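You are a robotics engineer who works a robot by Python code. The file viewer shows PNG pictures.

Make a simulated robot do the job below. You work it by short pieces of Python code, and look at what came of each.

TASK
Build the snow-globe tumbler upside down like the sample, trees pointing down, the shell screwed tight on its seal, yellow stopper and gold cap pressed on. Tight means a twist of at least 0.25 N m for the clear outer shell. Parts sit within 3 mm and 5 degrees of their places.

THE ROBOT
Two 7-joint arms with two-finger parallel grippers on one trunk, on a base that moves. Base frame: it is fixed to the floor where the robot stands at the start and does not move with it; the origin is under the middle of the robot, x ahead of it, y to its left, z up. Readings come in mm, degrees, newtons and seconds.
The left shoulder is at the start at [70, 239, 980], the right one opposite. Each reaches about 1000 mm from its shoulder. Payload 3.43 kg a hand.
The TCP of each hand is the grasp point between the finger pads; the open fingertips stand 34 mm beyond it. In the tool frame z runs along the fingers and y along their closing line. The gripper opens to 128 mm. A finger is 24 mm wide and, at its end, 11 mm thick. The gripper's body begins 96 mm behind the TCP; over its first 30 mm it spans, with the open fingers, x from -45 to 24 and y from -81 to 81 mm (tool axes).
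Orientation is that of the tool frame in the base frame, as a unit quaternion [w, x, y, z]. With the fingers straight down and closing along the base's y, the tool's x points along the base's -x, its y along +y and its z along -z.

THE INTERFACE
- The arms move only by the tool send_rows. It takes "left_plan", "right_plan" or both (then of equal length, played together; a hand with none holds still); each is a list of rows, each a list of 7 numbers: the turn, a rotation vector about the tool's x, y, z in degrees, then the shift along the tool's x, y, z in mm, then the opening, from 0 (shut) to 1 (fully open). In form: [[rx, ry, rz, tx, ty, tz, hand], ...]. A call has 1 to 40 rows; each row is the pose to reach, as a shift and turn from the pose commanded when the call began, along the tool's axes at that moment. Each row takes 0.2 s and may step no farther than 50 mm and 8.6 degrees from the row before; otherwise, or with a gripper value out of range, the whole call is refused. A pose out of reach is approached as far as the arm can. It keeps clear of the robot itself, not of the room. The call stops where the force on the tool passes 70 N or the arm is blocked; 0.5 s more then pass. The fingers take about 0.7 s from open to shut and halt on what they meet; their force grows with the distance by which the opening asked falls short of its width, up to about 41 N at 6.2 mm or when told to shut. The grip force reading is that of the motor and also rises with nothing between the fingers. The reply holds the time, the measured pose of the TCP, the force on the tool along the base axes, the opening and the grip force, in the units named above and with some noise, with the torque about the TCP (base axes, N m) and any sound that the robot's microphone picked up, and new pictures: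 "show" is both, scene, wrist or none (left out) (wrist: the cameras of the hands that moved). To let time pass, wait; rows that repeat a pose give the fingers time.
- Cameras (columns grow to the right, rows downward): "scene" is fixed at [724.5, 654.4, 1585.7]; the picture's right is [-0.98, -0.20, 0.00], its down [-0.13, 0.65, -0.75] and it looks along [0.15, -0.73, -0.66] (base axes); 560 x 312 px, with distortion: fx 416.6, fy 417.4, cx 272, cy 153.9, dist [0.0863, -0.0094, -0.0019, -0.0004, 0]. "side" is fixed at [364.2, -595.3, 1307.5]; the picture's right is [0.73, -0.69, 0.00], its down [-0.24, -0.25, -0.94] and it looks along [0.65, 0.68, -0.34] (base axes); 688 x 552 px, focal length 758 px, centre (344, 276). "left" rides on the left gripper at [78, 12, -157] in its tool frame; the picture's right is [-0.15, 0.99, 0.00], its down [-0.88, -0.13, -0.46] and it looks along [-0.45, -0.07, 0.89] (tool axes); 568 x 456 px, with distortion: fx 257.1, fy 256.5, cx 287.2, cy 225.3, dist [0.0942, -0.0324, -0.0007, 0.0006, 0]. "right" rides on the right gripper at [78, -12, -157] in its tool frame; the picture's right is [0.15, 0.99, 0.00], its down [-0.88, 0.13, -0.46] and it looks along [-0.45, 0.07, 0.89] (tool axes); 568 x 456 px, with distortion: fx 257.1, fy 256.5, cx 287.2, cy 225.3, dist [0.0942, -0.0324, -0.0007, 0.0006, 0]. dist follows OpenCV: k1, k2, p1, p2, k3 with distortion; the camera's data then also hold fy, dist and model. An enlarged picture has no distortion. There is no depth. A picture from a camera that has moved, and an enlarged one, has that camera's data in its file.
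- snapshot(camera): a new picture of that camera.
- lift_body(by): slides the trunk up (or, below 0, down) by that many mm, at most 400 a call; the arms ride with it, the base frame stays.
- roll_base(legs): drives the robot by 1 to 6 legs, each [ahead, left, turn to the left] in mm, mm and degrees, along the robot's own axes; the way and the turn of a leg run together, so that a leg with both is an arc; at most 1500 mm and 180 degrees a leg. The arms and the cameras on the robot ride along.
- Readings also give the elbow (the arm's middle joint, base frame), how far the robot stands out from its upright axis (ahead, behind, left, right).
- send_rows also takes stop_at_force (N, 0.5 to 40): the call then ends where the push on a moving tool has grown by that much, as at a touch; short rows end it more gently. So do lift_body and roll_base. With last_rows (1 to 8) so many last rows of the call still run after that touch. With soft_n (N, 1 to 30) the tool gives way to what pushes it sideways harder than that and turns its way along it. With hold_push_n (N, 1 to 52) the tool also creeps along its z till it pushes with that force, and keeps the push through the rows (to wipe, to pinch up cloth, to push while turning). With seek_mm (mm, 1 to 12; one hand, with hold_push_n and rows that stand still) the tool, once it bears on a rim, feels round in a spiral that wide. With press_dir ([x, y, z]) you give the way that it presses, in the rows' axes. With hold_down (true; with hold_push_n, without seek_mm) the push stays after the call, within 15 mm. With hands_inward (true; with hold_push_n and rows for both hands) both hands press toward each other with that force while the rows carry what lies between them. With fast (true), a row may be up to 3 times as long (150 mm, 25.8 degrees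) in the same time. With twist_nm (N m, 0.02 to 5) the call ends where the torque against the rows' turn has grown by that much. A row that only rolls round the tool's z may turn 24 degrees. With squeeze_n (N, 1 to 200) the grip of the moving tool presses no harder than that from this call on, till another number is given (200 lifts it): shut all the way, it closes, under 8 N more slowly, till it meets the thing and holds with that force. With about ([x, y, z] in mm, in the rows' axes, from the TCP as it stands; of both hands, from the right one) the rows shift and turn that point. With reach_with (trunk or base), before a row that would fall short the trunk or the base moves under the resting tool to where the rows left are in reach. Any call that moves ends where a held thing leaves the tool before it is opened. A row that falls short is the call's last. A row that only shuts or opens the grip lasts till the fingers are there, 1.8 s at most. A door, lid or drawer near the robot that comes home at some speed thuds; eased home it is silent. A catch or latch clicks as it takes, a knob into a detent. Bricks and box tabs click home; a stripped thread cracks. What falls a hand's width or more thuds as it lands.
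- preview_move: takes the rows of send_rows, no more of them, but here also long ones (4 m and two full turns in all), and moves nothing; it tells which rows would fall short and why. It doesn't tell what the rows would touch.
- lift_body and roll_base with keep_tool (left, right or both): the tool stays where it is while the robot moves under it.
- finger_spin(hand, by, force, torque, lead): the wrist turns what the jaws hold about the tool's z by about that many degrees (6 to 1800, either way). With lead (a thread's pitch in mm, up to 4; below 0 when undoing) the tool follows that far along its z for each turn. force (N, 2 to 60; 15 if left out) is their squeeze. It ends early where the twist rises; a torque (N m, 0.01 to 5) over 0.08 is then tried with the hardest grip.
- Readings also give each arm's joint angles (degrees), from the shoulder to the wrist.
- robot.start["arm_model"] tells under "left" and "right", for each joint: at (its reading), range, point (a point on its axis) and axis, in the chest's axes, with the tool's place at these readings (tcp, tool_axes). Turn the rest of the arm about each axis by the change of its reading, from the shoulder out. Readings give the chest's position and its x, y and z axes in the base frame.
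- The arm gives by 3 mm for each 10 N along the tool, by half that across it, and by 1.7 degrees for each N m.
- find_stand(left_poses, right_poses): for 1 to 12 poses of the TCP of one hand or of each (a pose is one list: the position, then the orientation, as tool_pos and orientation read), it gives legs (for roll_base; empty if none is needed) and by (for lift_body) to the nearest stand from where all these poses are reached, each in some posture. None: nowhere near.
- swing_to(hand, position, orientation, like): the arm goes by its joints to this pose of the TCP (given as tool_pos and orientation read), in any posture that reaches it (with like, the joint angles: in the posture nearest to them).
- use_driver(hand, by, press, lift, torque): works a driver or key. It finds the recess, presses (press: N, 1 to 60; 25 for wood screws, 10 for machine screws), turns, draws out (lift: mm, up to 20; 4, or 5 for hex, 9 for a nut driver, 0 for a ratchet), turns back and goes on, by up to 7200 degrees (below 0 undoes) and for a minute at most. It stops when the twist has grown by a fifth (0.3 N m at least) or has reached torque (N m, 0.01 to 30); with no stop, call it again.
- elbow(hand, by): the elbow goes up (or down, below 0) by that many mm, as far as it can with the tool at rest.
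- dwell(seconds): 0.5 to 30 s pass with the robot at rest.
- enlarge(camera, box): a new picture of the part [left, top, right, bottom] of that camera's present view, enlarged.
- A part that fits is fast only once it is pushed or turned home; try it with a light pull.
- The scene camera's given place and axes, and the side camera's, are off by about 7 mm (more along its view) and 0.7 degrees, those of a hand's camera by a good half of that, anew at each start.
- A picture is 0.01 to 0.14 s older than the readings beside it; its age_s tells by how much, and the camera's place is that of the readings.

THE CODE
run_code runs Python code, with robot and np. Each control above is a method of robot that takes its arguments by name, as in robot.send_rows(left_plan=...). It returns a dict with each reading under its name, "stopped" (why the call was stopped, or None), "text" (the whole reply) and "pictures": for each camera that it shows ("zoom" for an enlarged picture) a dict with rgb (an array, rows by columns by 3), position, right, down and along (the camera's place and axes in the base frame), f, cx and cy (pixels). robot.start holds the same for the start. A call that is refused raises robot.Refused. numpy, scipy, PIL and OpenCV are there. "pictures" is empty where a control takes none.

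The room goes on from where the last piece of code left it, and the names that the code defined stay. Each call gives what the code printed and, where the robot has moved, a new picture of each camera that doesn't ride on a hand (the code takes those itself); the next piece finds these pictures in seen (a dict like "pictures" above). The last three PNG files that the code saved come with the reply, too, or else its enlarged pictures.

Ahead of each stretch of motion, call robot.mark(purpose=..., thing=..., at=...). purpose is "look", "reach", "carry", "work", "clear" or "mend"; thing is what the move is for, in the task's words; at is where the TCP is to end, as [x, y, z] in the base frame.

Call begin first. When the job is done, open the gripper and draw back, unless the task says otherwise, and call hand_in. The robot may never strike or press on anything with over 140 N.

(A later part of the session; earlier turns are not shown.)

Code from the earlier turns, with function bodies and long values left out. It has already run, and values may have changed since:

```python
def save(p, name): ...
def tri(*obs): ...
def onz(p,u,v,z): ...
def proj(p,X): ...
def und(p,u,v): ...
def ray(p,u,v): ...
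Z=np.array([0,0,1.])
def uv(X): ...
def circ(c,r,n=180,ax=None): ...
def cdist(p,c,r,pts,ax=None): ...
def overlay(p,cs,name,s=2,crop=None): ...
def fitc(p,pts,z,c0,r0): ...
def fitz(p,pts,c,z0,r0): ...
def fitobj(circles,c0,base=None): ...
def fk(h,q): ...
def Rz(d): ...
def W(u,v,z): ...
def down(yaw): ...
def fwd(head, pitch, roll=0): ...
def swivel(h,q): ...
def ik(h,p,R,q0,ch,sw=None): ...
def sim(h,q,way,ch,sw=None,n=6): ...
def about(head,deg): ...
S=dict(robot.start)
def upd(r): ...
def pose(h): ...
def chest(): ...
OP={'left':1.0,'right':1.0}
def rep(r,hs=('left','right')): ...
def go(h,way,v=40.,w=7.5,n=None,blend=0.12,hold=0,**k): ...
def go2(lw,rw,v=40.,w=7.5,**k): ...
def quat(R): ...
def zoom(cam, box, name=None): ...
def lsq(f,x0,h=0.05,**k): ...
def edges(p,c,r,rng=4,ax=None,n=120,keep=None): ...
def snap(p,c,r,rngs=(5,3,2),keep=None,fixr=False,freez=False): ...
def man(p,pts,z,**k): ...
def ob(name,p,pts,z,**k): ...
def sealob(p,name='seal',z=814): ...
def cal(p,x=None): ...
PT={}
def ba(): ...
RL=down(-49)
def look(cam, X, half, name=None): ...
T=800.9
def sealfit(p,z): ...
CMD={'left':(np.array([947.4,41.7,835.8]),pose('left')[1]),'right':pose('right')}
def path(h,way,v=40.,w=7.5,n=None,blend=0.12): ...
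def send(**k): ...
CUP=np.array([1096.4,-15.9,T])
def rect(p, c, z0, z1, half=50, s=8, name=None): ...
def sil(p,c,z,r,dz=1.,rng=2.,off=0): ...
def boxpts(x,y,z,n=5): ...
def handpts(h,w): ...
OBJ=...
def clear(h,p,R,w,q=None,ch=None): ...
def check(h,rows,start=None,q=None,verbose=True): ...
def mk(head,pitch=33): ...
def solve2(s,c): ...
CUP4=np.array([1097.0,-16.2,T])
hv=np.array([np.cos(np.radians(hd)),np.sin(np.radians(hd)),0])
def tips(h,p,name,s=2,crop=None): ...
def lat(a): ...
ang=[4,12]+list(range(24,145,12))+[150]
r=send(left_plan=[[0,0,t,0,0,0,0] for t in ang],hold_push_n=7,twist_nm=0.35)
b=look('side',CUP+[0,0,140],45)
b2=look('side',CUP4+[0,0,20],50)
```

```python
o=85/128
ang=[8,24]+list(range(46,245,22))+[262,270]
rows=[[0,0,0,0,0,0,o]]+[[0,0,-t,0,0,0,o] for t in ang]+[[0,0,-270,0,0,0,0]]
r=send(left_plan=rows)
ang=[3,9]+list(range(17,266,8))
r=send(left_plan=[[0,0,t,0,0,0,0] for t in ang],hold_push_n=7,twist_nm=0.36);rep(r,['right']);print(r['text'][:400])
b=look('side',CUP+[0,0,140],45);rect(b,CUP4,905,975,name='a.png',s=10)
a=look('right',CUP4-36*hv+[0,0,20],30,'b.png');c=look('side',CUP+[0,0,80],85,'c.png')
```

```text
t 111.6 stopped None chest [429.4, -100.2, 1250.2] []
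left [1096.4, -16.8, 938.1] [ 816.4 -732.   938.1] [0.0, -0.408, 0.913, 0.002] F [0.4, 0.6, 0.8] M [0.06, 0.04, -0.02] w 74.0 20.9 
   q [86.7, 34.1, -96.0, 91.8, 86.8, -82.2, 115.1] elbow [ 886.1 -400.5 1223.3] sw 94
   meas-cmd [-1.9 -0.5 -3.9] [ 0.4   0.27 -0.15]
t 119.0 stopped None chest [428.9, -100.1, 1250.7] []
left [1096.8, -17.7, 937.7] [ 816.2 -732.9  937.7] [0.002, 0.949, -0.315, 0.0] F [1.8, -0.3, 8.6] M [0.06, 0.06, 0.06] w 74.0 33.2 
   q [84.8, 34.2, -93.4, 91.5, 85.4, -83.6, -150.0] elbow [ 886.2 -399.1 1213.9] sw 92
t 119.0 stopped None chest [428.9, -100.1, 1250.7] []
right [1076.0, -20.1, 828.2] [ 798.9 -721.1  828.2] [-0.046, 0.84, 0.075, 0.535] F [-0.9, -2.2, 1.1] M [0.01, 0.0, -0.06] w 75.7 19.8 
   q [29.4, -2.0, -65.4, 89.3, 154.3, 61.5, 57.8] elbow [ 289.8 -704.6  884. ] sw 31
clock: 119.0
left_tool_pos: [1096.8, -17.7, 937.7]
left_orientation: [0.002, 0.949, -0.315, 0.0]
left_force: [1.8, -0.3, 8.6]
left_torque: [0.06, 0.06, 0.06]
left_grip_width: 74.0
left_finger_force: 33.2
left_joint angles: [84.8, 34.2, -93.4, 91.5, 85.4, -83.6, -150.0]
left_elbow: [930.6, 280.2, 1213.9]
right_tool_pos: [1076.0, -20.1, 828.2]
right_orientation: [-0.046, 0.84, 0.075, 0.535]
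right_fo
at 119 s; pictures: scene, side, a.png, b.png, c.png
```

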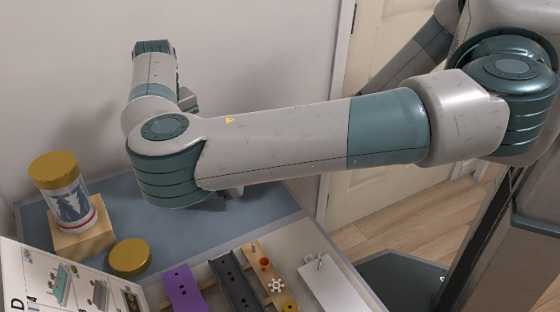

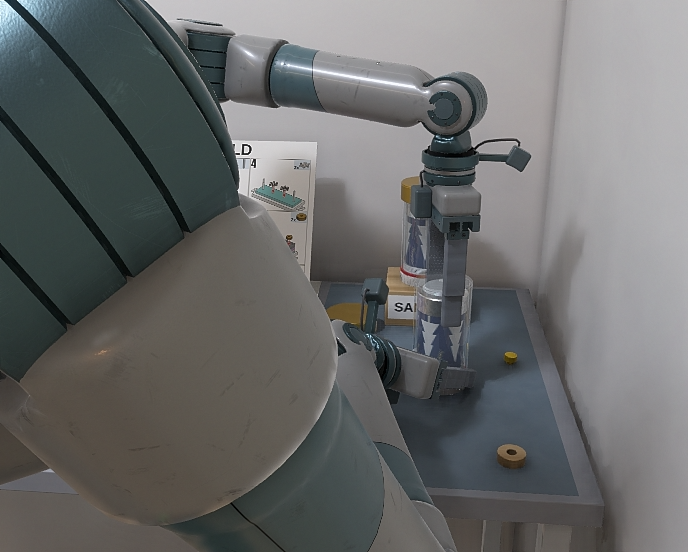

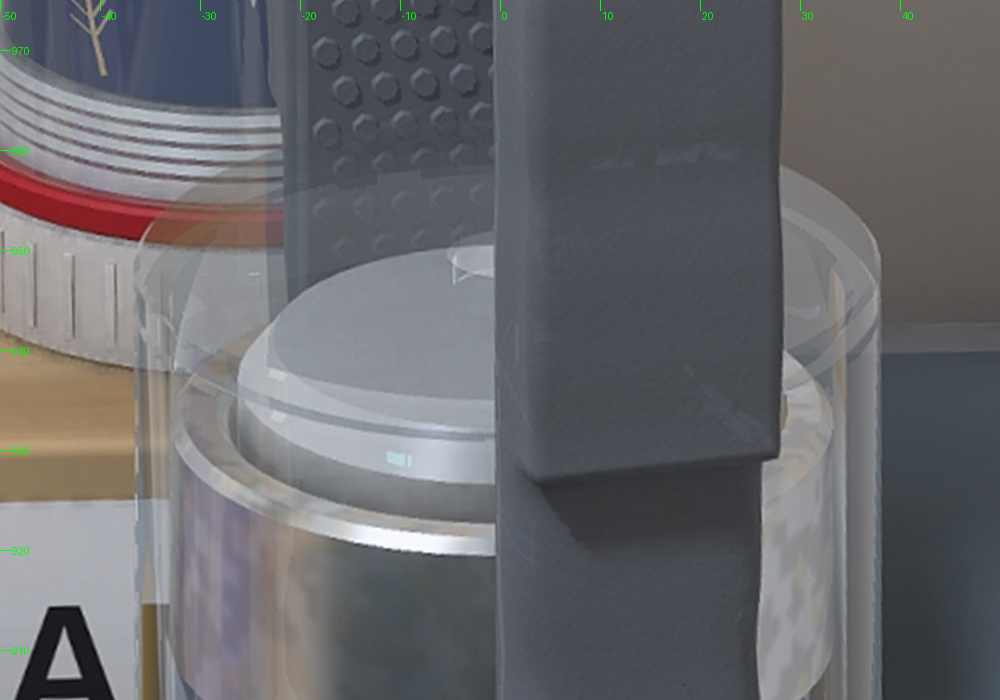

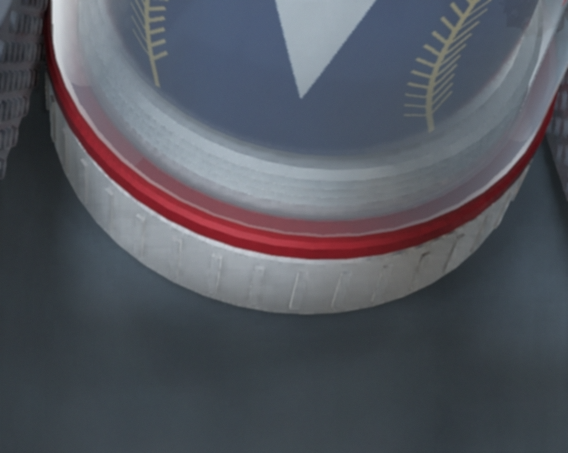

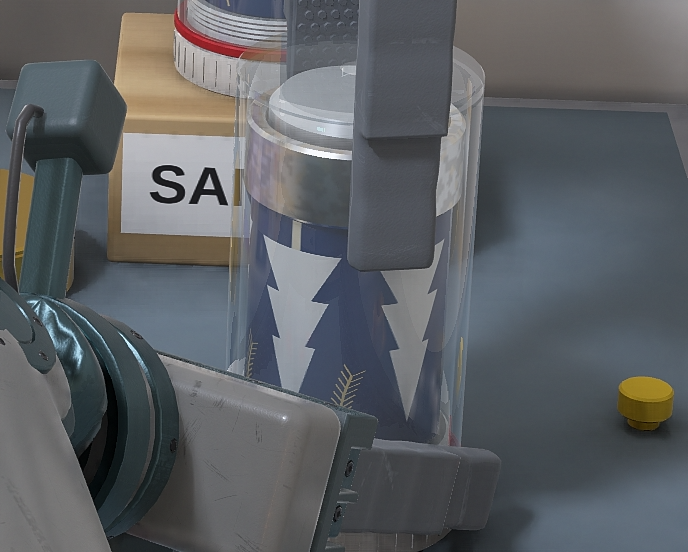

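```python
ang=[8,24]+list(range(46,201,22))+[214,220]
rows=[[0,0,0,0,0,-2.5,o]]+[[0,0,-t,0,0,-2.5,o] for t in ang]+[[0,0,-220,0,0,-2.5,0]]
r=send(left_plan=rows)
ang=[2,6]+list(range(12,223,6))
r=send(left_plan=[[0,0,t,0,0,0,0] for t in ang],hold_push_n=7,twist_nm=0.36);rep(r,['right']);print(r['text'][:500])
b=look('side',CUP+[0,0,140],45);rect(b,CUP4,905,975,name='a.png',s=10)
a=look('right',CUP4-36*hv+[0,0,20],30,'b.png');c=look('side',CUP+[0,0,80],85,'c.png')
```

```text
t 122.6 stopped None chest [429.9, -100.7, 1249.3] []
left [1096.8, -16.1, 935.7] [ 817.2 -731.7  935.7] [-0.002, -0.029, 1.0, -0.002] F [-0.6, 0.0, -0.8] M [0.0, -0.05, 0.0] w 74.5 33.4 
   q [80.1, 34.2, -86.1, 91.7, 81.8, -88.4, 69.4] elbow [ 886.1 -395.9 1187.6] sw 86
   meas-cmd [-0.    1.59 -4.5 ] [-0.02  0.15  0.05]
t 128.6 stopped stopped in row 28 (left hand): the torque grew by the amount asked; the commanded pose is now the measured one chest [429.9, -100.8, 1249.3] []
left [1098.1, -15.9, 935.0] [ 818.3 -732.4  935. ] [-0.003, 0.954, 0.3, 0.0] F [-0.1, 1.9, -0.3] M [0.14, -0.08, -0.49] w 74.5 33.7 
   q [81.4, 34.0, -88.1, 91.4, 82.4, -87.5, -78.7] elbow [ 882.7 -397.9 1191.4] sw 88
t 128.6 stopped stopped in row 28 (left hand): the torque grew by the amount asked; the commanded pose is now the measured one chest [429.9, -100.8, 1249.3] []
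right [1076.4, -19.7, 827.7] [ 799.4 -721.   827.7] [-0.048, 0.841, 0.076, 0.534] F [-0.7, -1.7, -0.1] M [0.09, 0.04, 0.5] w 75.9 19.4 
   q [29.5, -1.8, -65.3, 89.6, 154.9, 61.4, 57.5] elbow [ 293.1 -703.7  882. ] sw 31
clock: 128.6
left_tool_pos: [1098.1, -15.9, 935.0]
left_orientation: [-0.003, 0.954, 0.3, 0.0]
left_force: [-0.1, 1.9, -0.3]
left_torque: [0.14, -0.08, -0.49]
left_grip_width: 74.5
left_finger_force: 33.7
left_joint angles: [81.4, 34.0, -88.1, 91.4, 82.4, -87.5, -78.7]
left_elbow: [927.2, 278.8, 1191.4]
right_tool_pos: [1076.4, -19.7, 827.7]
right_orientation: [-0.048, 0.841, 0.076, 0.534]
right_force: [-0.7, -1.7, -0.1]
right_torque: [0.09, 0.04, 0.5]
right_grip_width: 75.9
right_finger_force:
at 129 s; pictures: scene, side, a.png, b.png, c.png
```

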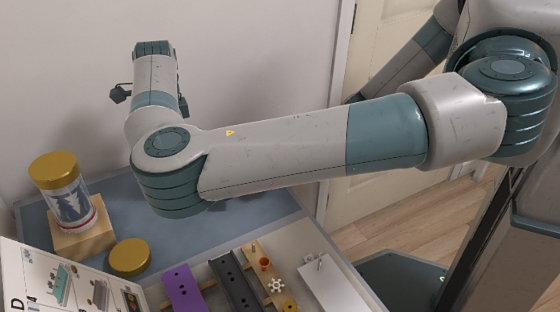

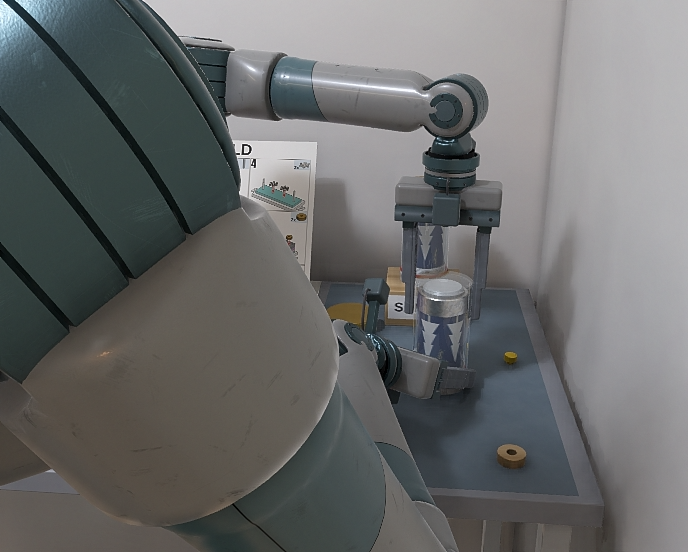

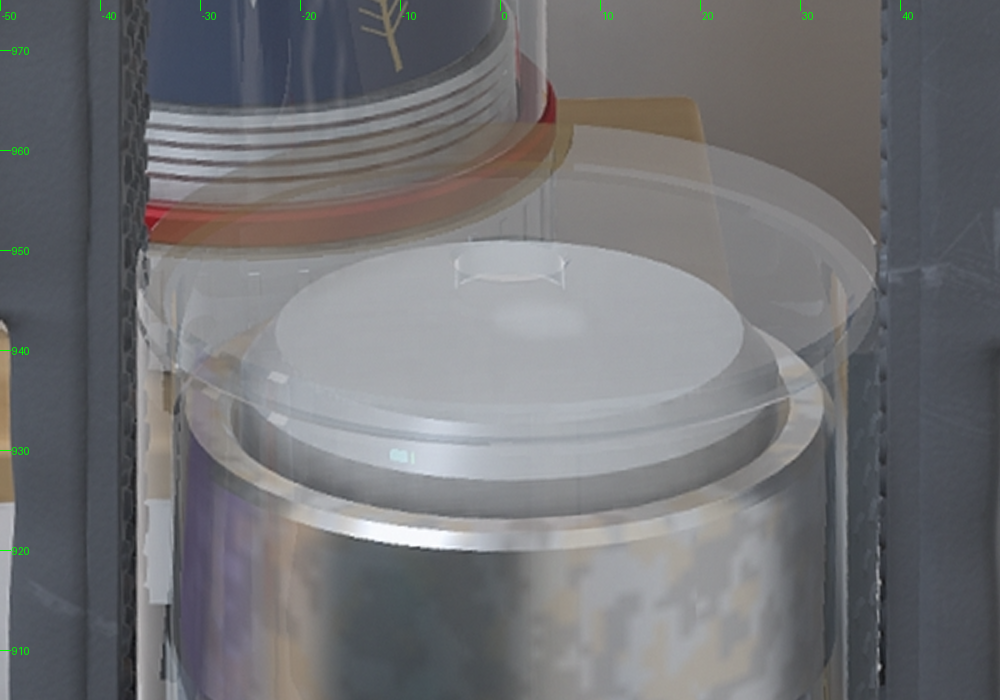

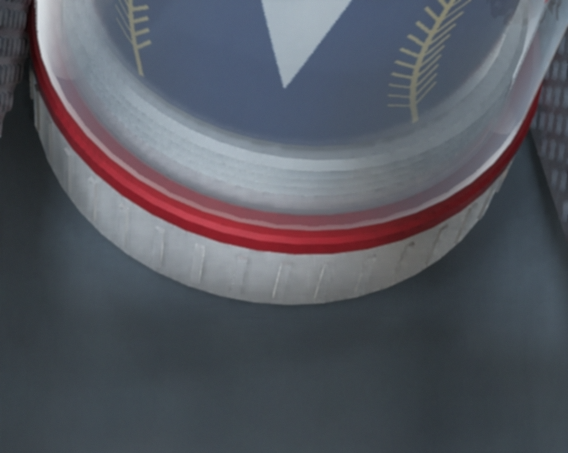

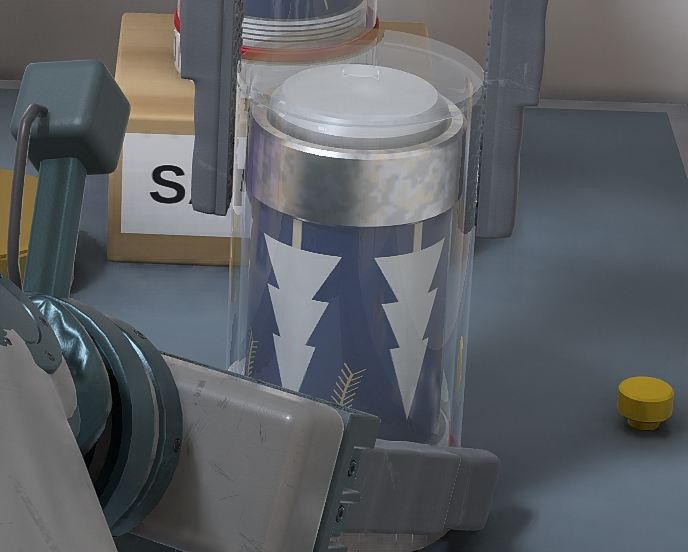

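```python
ST=PT['stopper'].copy();p1,R1_=CMD['left'];OBJ['cup']=(CUP4,37.3,T+148)
OP['left']=88/128
rows=[[0,0,0,0,0,0,88/128]]+path('left',[(p1+[0,0,70],down(-140),None),([ST[0],ST[1],1000],down(-58),44/128),([ST[0],ST[1],965],RL,40/128),([ST[0],ST[1],868],RL,None)],v=30,w=8.2,blend=.06)
check('left',rows);pv=robot.preview_move(left_plan=rows)['text'];print(pv)
if pv.startswith('every'):
    robot.mark(purpose='reach',thing='yellow stopper',at=[ST[0],ST[1],T+41])
    r=send(left_plan=rows);rep(r,['right'])
    a=look('left',ST,35,'a.png');b=look('side',ST+[0,0,10],40,'b.png')
    print(snap(cal(a),ST,8.7,rngs=(16,8,3,2)));rect(b,ST,790,850,half=30,s=14,name='c.png')
    bt=look('side',CUP+[0,0,140],45)
```

```text
{'cup': 6, 'collar': 60, 'stopper': 22, 'table': 33, 'wall': 24} q [ 77.  17. -87.  52.  81. -82.  -5.] err 0.0 sw 86 el [ 819.  -507.1 1157. ]
every row is in reach
t 133.3 stopped None chest [430.2, -101.1, 1248.8] []
left [1213.4, -51.9, 867.9] [ 881.7 -835.2  867.9] [0.001, 0.406, 0.914, 0.0] F [-0.7, -0.8, -0.5] M [-0.04, 0.0, -0.02] w 39.2 0.0 
   q [76.7, 17.7, -85.5, 53.4, 79.4, -82.5, -3.2] elbow [ 818.6 -501.  1156.1] sw 85
   meas-cmd [ 1.2   1.57 -0.1 ] [-0.05 -0.1   1.1 ]
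t 133.3 stopped None chest [430.2, -101.1, 1248.8] []
right [1076.5, -19.3, 828.3] [ 799.8 -720.8  828.3] [-0.042, 0.842, 0.071, 0.534] F [0.2, 0.2, 1.0] M [-0.03, 0.01, 0.01] w 75.9 19.2 
   q [29.3, -2.4, -65.2, 89.3, 154.0, 62.3, 57.8] elbow [ 294.9 -700.9  883.4] sw 31
(array([1212.45,  -51.28,  815.58]), np.float64(8.902651349759255), np.float64(0.007337648919223779), 120)
at 133 s; pictures: scene, side, a.png, b.png, c.png
```

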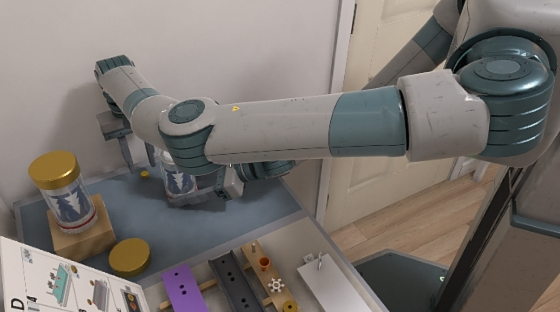

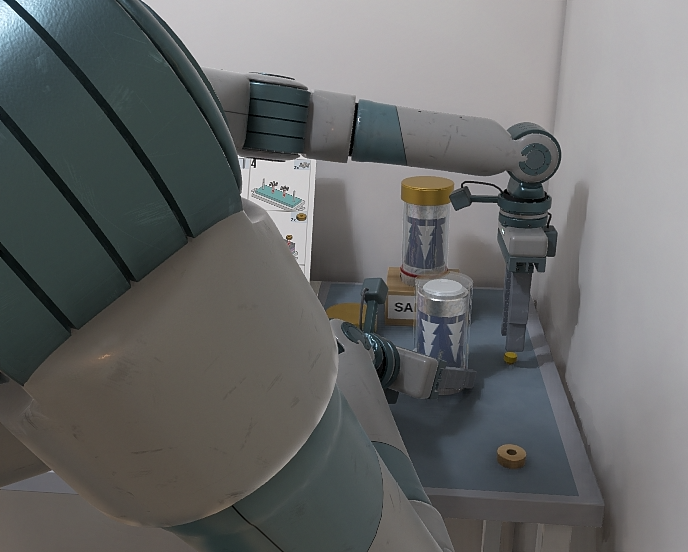

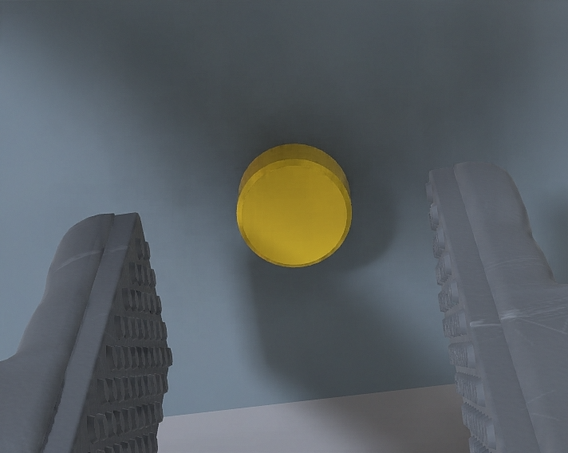

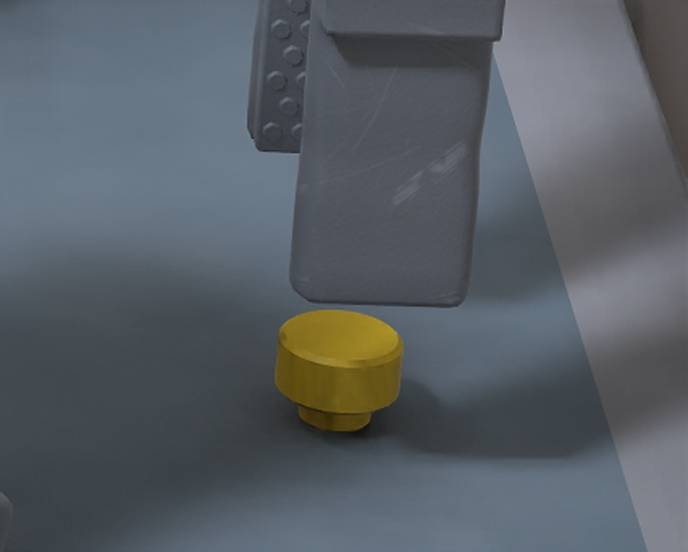

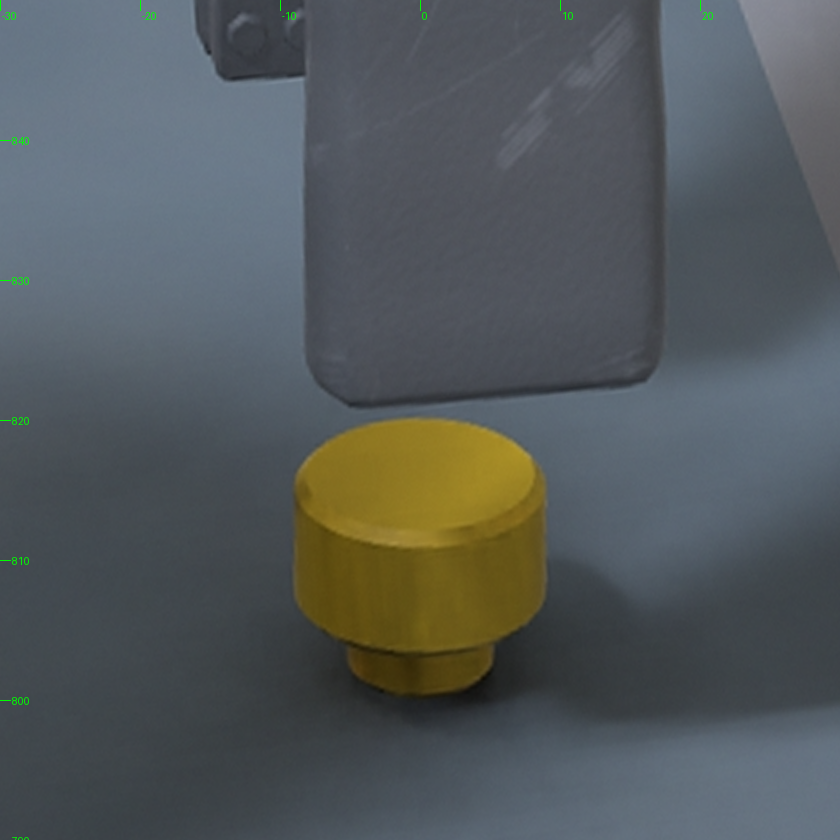

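```python
p1=CMD['left'][0]+[-.6,.8,0];p1[2]=841.7
r=go('left',[(p1+[0,0,12],RL,None),(p1,RL,30/128)],v=11)
a=look('left',ST,35,'a.png');s_=snap(cal(a),ST,8.9,rngs=(16,8,3,2));print(s_)
b=look('side',ST+[0,0,10],40);rect(b,ST,785,840,half=30,s=12,name='b.png')
if np.linalg.norm(s_[0][:2]-pose('left')[0][:2])<2.5 and s_[2]<.3:
    r=send(left_plan=[[0,0,0,0,0,0,0]],squeeze_n=30)
    a=look('left',ST,35,'a.png');s_=snap(cal(a),ST,8.9,rngs=(16,8,3,2));tp,tR=pose('left');print(s_,tR.T@(s_[0]-tp))
    c=look('scene',ST+[0,0,10],40,'c.png')
```

```text
t 134.9 stopped None chest [430.1, -101.2, 1249.3] []
left [1213.6, -51.9, 842.3] [ 881.9 -835.4  842.3] [0.0, 0.406, 0.914, -0.002] F [-0.3, -0.6, -0.3] M [0.0, 0.02, 0.01] w 29.1 0.0 
   q [75.3, 16.9, -87.1, 50.9, 79.9, -79.9, -4.5] elbow [ 816.3 -505.7 1144.3] sw 86
   meas-cmd [2.   0.77 0.6 ] [-0.21  0.1   1.1 ]
(array([1213.11,  -51.96,  815.58]), np.float64(8.826398055182237), np.float64(0.04790945556230633), 120)
t 136.2 stopped None chest [430.1, -101.2, 1249.4] []
left [1212.6, -50.3, 842.0] [ 882.2 -833.5  842. ] [0.002, 0.407, 0.913, -0.001] F [0.7, -0.8, 2.1] M [0.02, -0.02, 0.01] w 16.3 24.1 
   q [75.3, 17.2, -87.0, 51.6, 79.7, -79.8, -4.2] elbow [ 814.9 -502.6 1144.7] sw 86
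   meas-cmd [1.   2.37 0.3 ] [-0.2  -0.16  0.95]
(array([1212.29,  -51.95,  815.58]), np.float64(8.87544745346899), np.float64(0.24595945134750286), 100) [-0.9  -1.33 26.42]
at 136 s; pictures: scene, side, b.png, a.png, c.png
```

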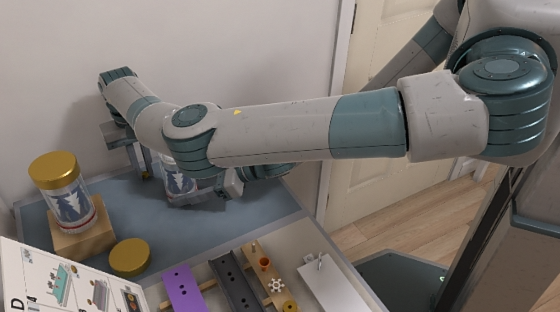

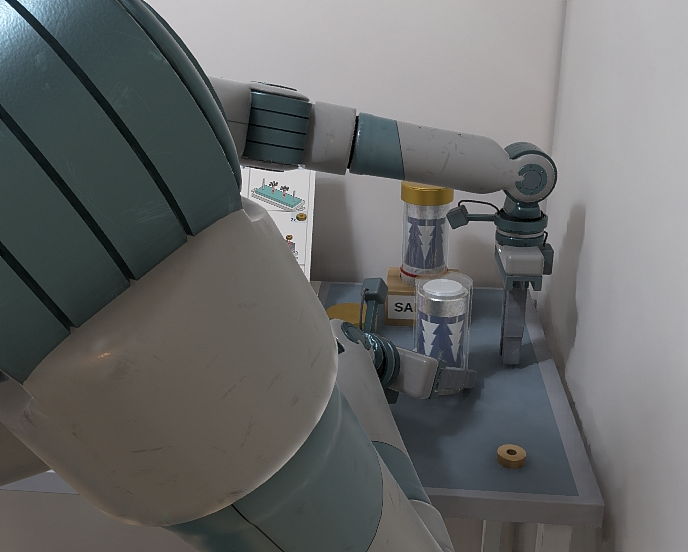

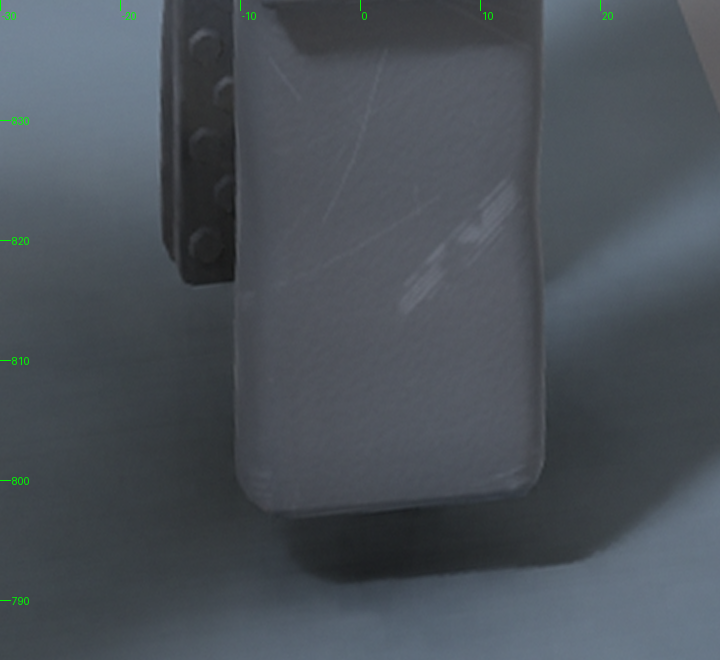

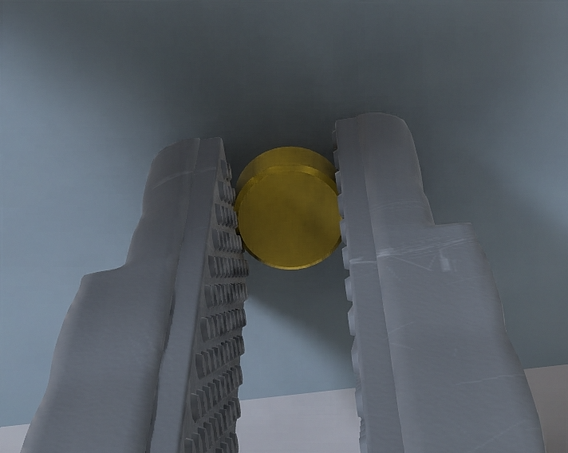

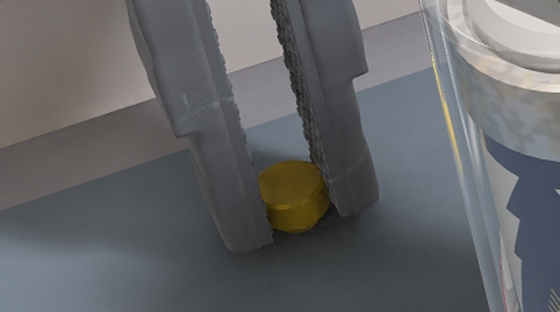

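```python
m=sil(bt,CUP4,925,37.2,dz=4,rng=2.5);HO=CUP4+m[0]*m[1];HO[2]=948.3;RP=down(37)
p1=CMD['left'][0];pt_=np.array([HO[0],HO[1],948.3+40+6])-RP@np.array([-.9,-.8,0])-[.7,0,0]
way=[([p1[0],p1[1],960],RL,None),([p1[0],p1[1],1012],RL,None),((p1+pt_)*[.5,.5,0]+[0,0,1015],down(-25),None),(pt_+[0,0,14],down(30),None),(pt_,RP,None)]
rows=path('left',way,v=28,w=8.2,blend=.06);check('left',rows);pv=robot.preview_move(left_plan=rows)['text'];print(pv)
if pv.startswith('every'):
    robot.mark(purpose='carry',thing='yellow stopper',at=[HO[0],HO[1],983])
    r=send(left_plan=rows+[rows[-1]])
    a=look('left',HO+[0,0,5],48,'a.png');b=look('side',HO+[0,0,5],42);rect(b,HO,920,985,half=42,s=12,name='b.png');c=look('right',HO,45,'c.png')
```

```text
side z 925 mid -0.60 dia 71.05 grad 206 322 e [ 0.62 -0.79]
{'cup': 11, 'collar': 62, 'stopper': 2, 'table': 16, 'wall': 25} q [ 83.  34. -82.  93.  84. -95. 104.] err 0.0 sw 83 el [ 886.  -399.9 1206.8]
every row is in reach
t 140.6 stopped None chest [429.8, -100.7, 1249.6] []
left [1094.0, -16.4, 993.8] [ 814.9 -730.1  993.8] [0.0, -0.326, 0.945, -0.002] F [-0.1, -1.0, 0.1] M [0.0, 0.04, 0.0] w 16.3 24.3 
   q [82.6, 34.6, -81.3, 93.5, 84.0, -94.4, 105.1] elbow [ 883.8 -397.8 1206.6] sw 83
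   meas-cmd [-0.73 -0.77 -0.5 ] [-0.22 -0.07  1.07]
at 141 s; pictures: scene, side, a.png, b.png, c.png
```

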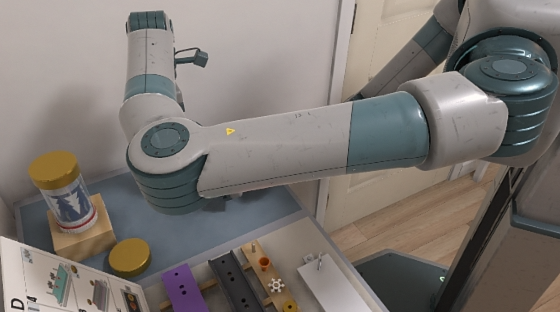

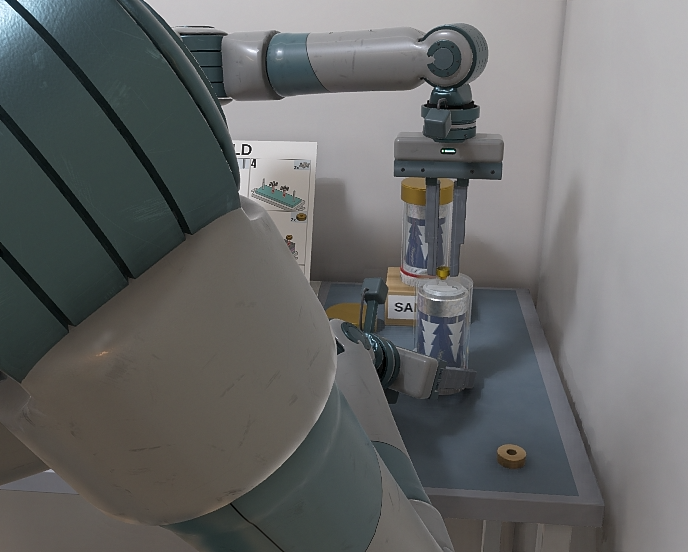

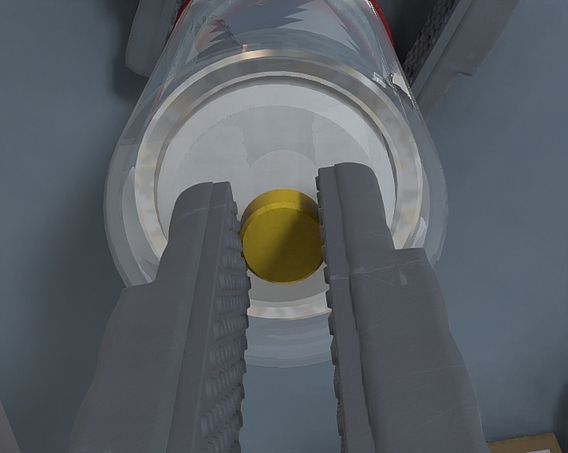

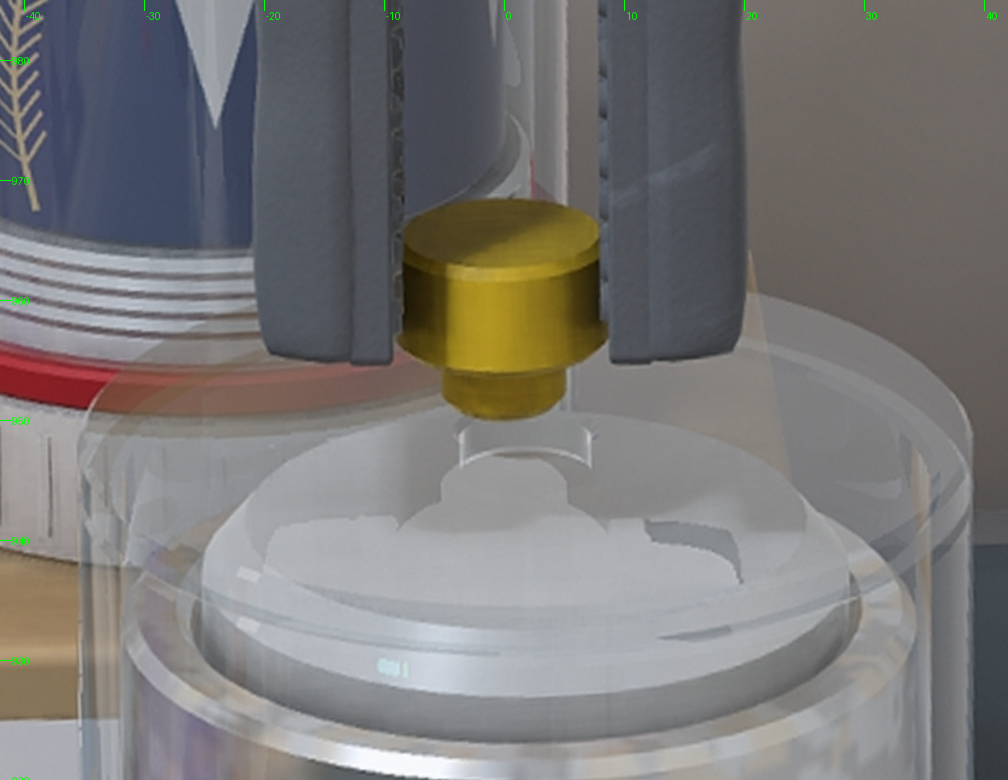

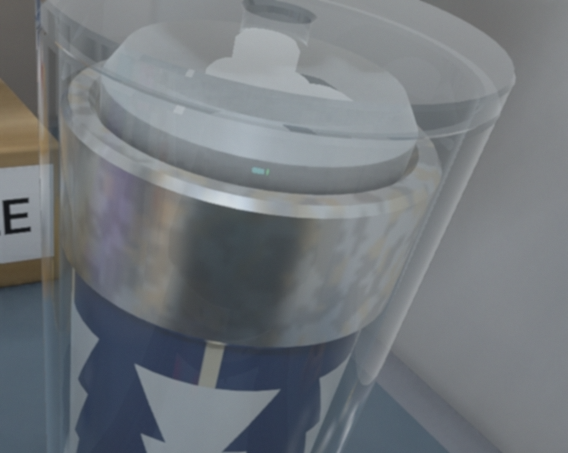

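```python
ca,cb=cal(a),cal(b);im,xs,zs,e=rect(b,HO,920,985,half=42,s=12);dd=np.cross(Z,e)
kp=lambda q,X:(q[1]<160 or (q[0]<165 and q[1]<225) or (q[0]>385 and q[1]<215) or (255<q[0]<322 and q[1]>288))
c_top=man(ca,[(172,185),(280,105),(382,170),(290,302)],942,keep=kp,rngs=(3,2));print('cuptop',c_top)
c_top2=man(ca,[(160,200),(280,85),(390,175),(200,112),(350,106)],937.6,keep=lambda q,X:q[1]<160 or (q[0]<165 and q[1]<215),rngs=(3,2));print('cuptop2',c_top2)
c_sh=man(ca,[(105,200),(445,190),(290,367),(120,275),(435,255)],948,keep=lambda q,X:(q[1]>170 and (q[0]<122 or q[0]>432)) or (255<q[0]<325 and q[1]>300),rngs=(3,2));print('shell',c_sh)
s_top=man(ca,[(241,240),(324,240),(283,201),(283,283)],965,keep=lambda q,X:248<q[0]<316,rngs=(3,2));print('stop',s_top)
def sidept(x,z): return proj(cb,np.array([HO[0],HO[1],z])+x*e)[0]
A=tri((ca,*proj(ca,c_top[0])[0]),(cb,*sidept(1.8,941.7)));B=tri((ca,*proj(ca,s_top[0])[0]),(cb,*sidept(0,964.9)));C=tri((ca,*proj(ca,c_sh[0])[0]),(cb,*sidept(1.8,948.2)))
print(A,B,C);print((A[0]-B[0])@e,(A[0]-B[0])@dd,(C[0]-B[0])@e,(C[0]-B[0])@dd)
overlay(ca,[c_top[:2],c_sh[:2],s_top[:2]],'a.png')
```

```text
cuptop (array([1097.96,  -16.83,  942.  ]), np.float64(23.339176063304294), np.float64(0.08519737727294241), 54)
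cuptop2 (array([1098.1 ,  -16.71,  937.6 ]), np.float64(26.96312869823334), np.float64(0.06443590822456391), 52)
shell (array([1098.64,  -16.75,  948.  ]), np.float64(36.9311397785226), np.float64(0.316656412136669), 26)
stop (array([1095.72,  -16.18,  965.  ]), np.float64(8.919159838040777), np.float64(0.2103409020956514), 64)
(array([1098.1,  -16.8,  941.5]), [np.float64(0.0), np.float64(0.0)]) (array([1095.6,  -16.3,  965.3]), [np.float64(0.1), np.float64(0.1)]) (array([1098.6,  -16.6,  947.9]), [np.float64(0.1), np.float64(0.1)])
1.9405549744183166 1.6535556813304861 2.0930890451234245 2.17001802969107
at 141 s; pictures: a.png
```

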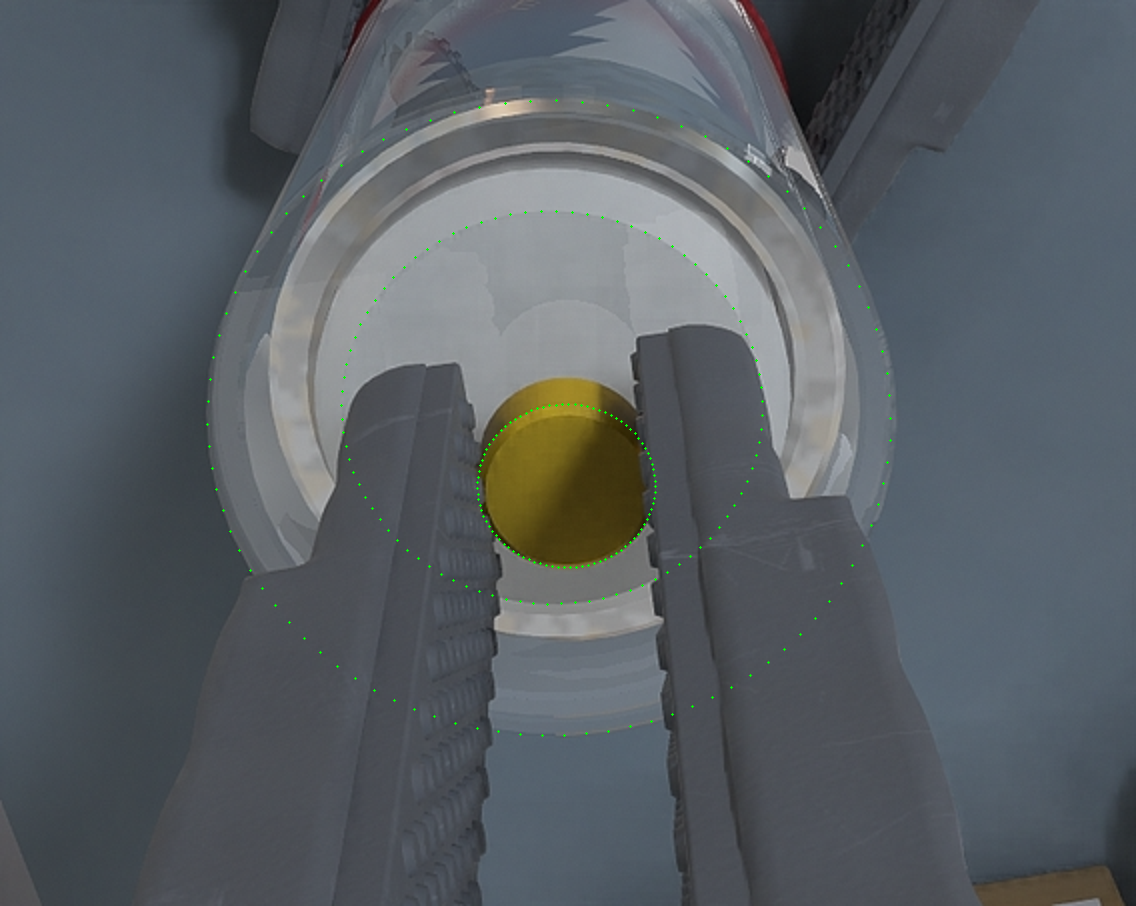

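```python
p1=CMD['left'][0]+1.7*e+1.5*dd+[0,0,-2.0]
r=go('left',[(p1,RP,None)],v=2.5,hold=1)
def stoff():
    global a,b
    a=look('left',HO+[0,0,5],48);b=look('side',HO+[0,0,5],42);rect(b,HO,925,975,half=30,s=16,name='b.png');ca=cal(a)
    c1=snap(ca,[1098.1,-16.8,937.3],27,rngs=(5,3,2),keep=lambda q,X:(X-HO)@dd<-9)
    c2=snap(ca,c1[0]+[0,0,4.3],23.4,rngs=(3,2),keep=lambda q,X:(X-HO)@dd<-8 or (abs((X-c1[0])@e)<7))
    zz=965.3+CMD['left'][0][2]-994.3
    s1_=snap(ca,[c2[0][0],c2[0][1],zz],8.9,rngs=(5,3,2),keep=lambda q,X:abs((X-c2[0])@e)<7)
    print(c1,c2,s1_,sep='\n');print('off e,d',(c2[0]-s1_[0])@e,(c2[0]-s1_[0])@dd);overlay(ca,[c1[:2],c2[:2],s1_[:2]],'a.png')
stoff()
```

```text
t 141.7 stopped None chest [429.8, -100.7, 1249.6] []
left [1095.5, -17.2, 991.5] [ 815.5 -731.7  991.5] [0.0, -0.326, 0.945, -0.002] F [0.6, -0.6, 0.3] M [-0.01, -0.01, 0.04] w 16.3 24.5 
   q [82.5, 34.4, -81.3, 93.0, 83.9, -94.3, 104.8] elbow [ 882.7 -396.5 1204.3] sw 83
   meas-cmd [-1.46 -1.16 -0.8 ] [-0.22 -0.07  1.07]
(array([1098.68,  -17.11,  937.3 ]), np.float64(27.025549842024905), np.float64(0.03457906228761229), 45)
(array([1098.54,  -17.21,  941.6 ]), np.float64(23.377430767425036), np.float64(0.06778511998278594), 54)
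(array([1098.29,  -17.03,  963.3 ]), np.float64(8.924383858187808), np.float64(0.23532614443558195), 70)
off e,d 0.29651242662728616 0.08651700492110229
at 142 s; pictures: scene, side, b.png, a.png
```

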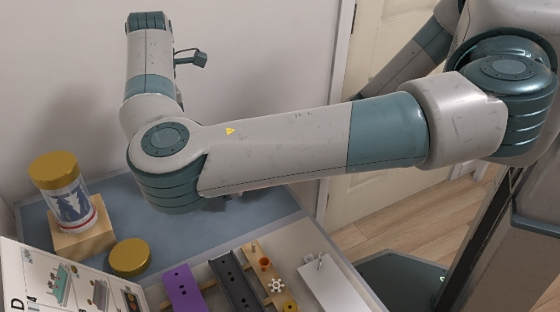

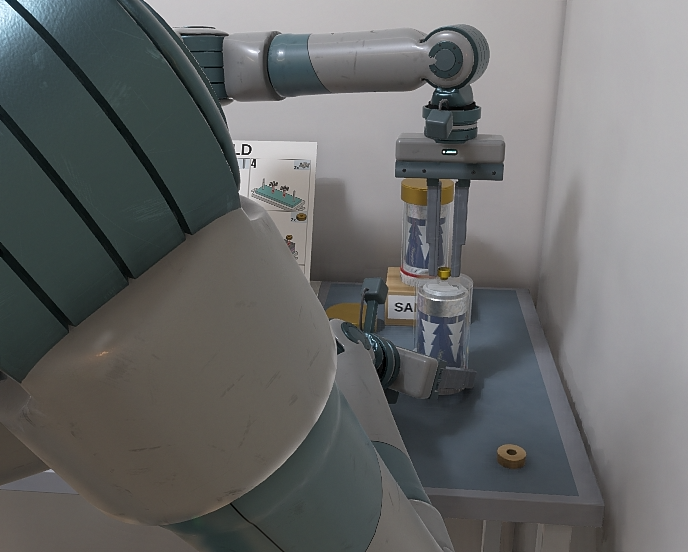

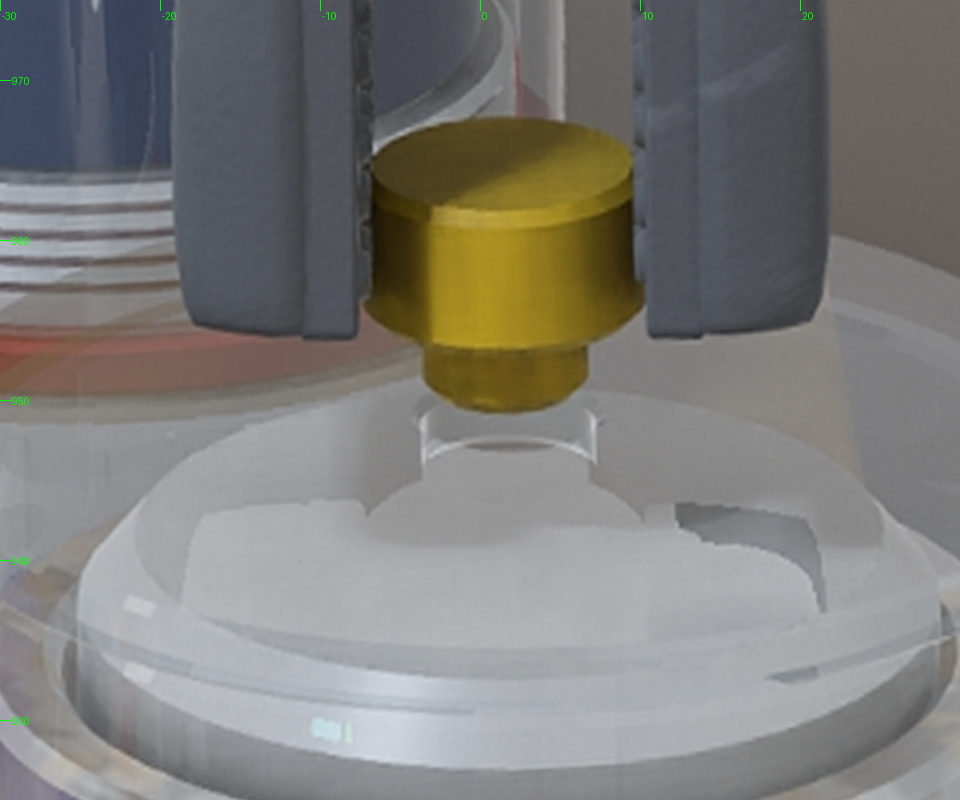

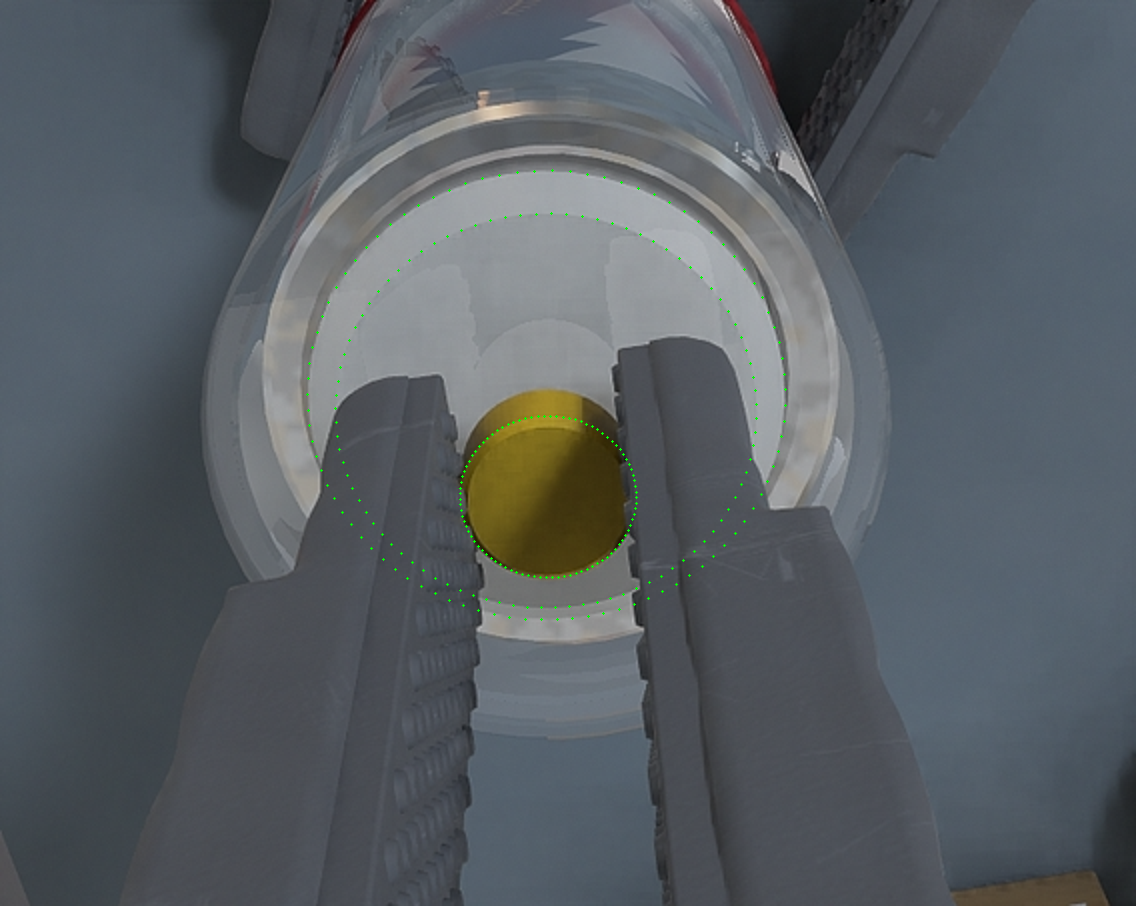

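```python
robot.mark(purpose='work',thing='yellow stopper',at=[1095.7,-17.4,984])
p1=CMD['left'][0]+0.25*e+0.1*dd;R0=CMD['left'][1];dl=R0.T@(p1-CMD['left'][0]);PST=p1.copy()
rows=[[0,0,0,float(dl[0]),float(dl[1]),float(z),0] for z in np.arange(1,17.1,1.0)]
r=send(left_plan=rows,stop_at_force=20);rep(r,['right']);print(r['text'][-300:])
b=look('side',HO+[0,0,5],42);rect(b,HO,925,975,half=30,s=16,name='b.png');c=look('right',HO,45,'c.png')
```

```text
t 145.4 stopped None chest [427.7, -100.6, 1250.4] ['heard: snap']
left [1095.9, -17.0, 984.9] [ 815.9 -731.8  984.9] [0.002, -0.324, 0.946, -0.004] F [0.1, 1.2, 19.4] M [0.04, 0.06, -0.03] w 16.3 24.4 
   q [81.8, 34.3, -81.3, 92.7, 83.1, -93.8, 104.5] elbow [ 887.7 -398.1 1202.6] sw 83
   meas-cmd [-1.29 -0.83  9.6 ] [-0.36 -0.36  0.81]
t 145.4 stopped None chest [427.7, -100.6, 1250.4] ['heard: snap']
right [1076.5, -19.3, 828.3] [ 799.8 -720.8  828.3] [-0.042, 0.841, 0.071, 0.534] F [2.2, 0.6, 0.6] M [-0.01, -0.03, -0.06] w 75.9 19.3 
   q [29.4, -2.4, -65.2, 88.8, 154.0, 61.9, 58.0] elbow [ 292.5 -701.3  888.9] sw 31
 tool's z of: [270.0, -70.0]
trunk travel left (down, up): [-730.0, 210.0]
robot x, y, heading: [422.6, -102.1, -8.8]
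stands out: [714.0, 299.0, 533.0, 304.0]
chest position: [427.7, -100.6, 1250.4]
chest axes: [[0.9879, -0.1553, -0.0024], [0.1553, 0.9879, -0.001], [0.0025, 0.0006, 1.0]]
heard: snap
at 145 s; pictures: scene, side, b.png, c.png
```

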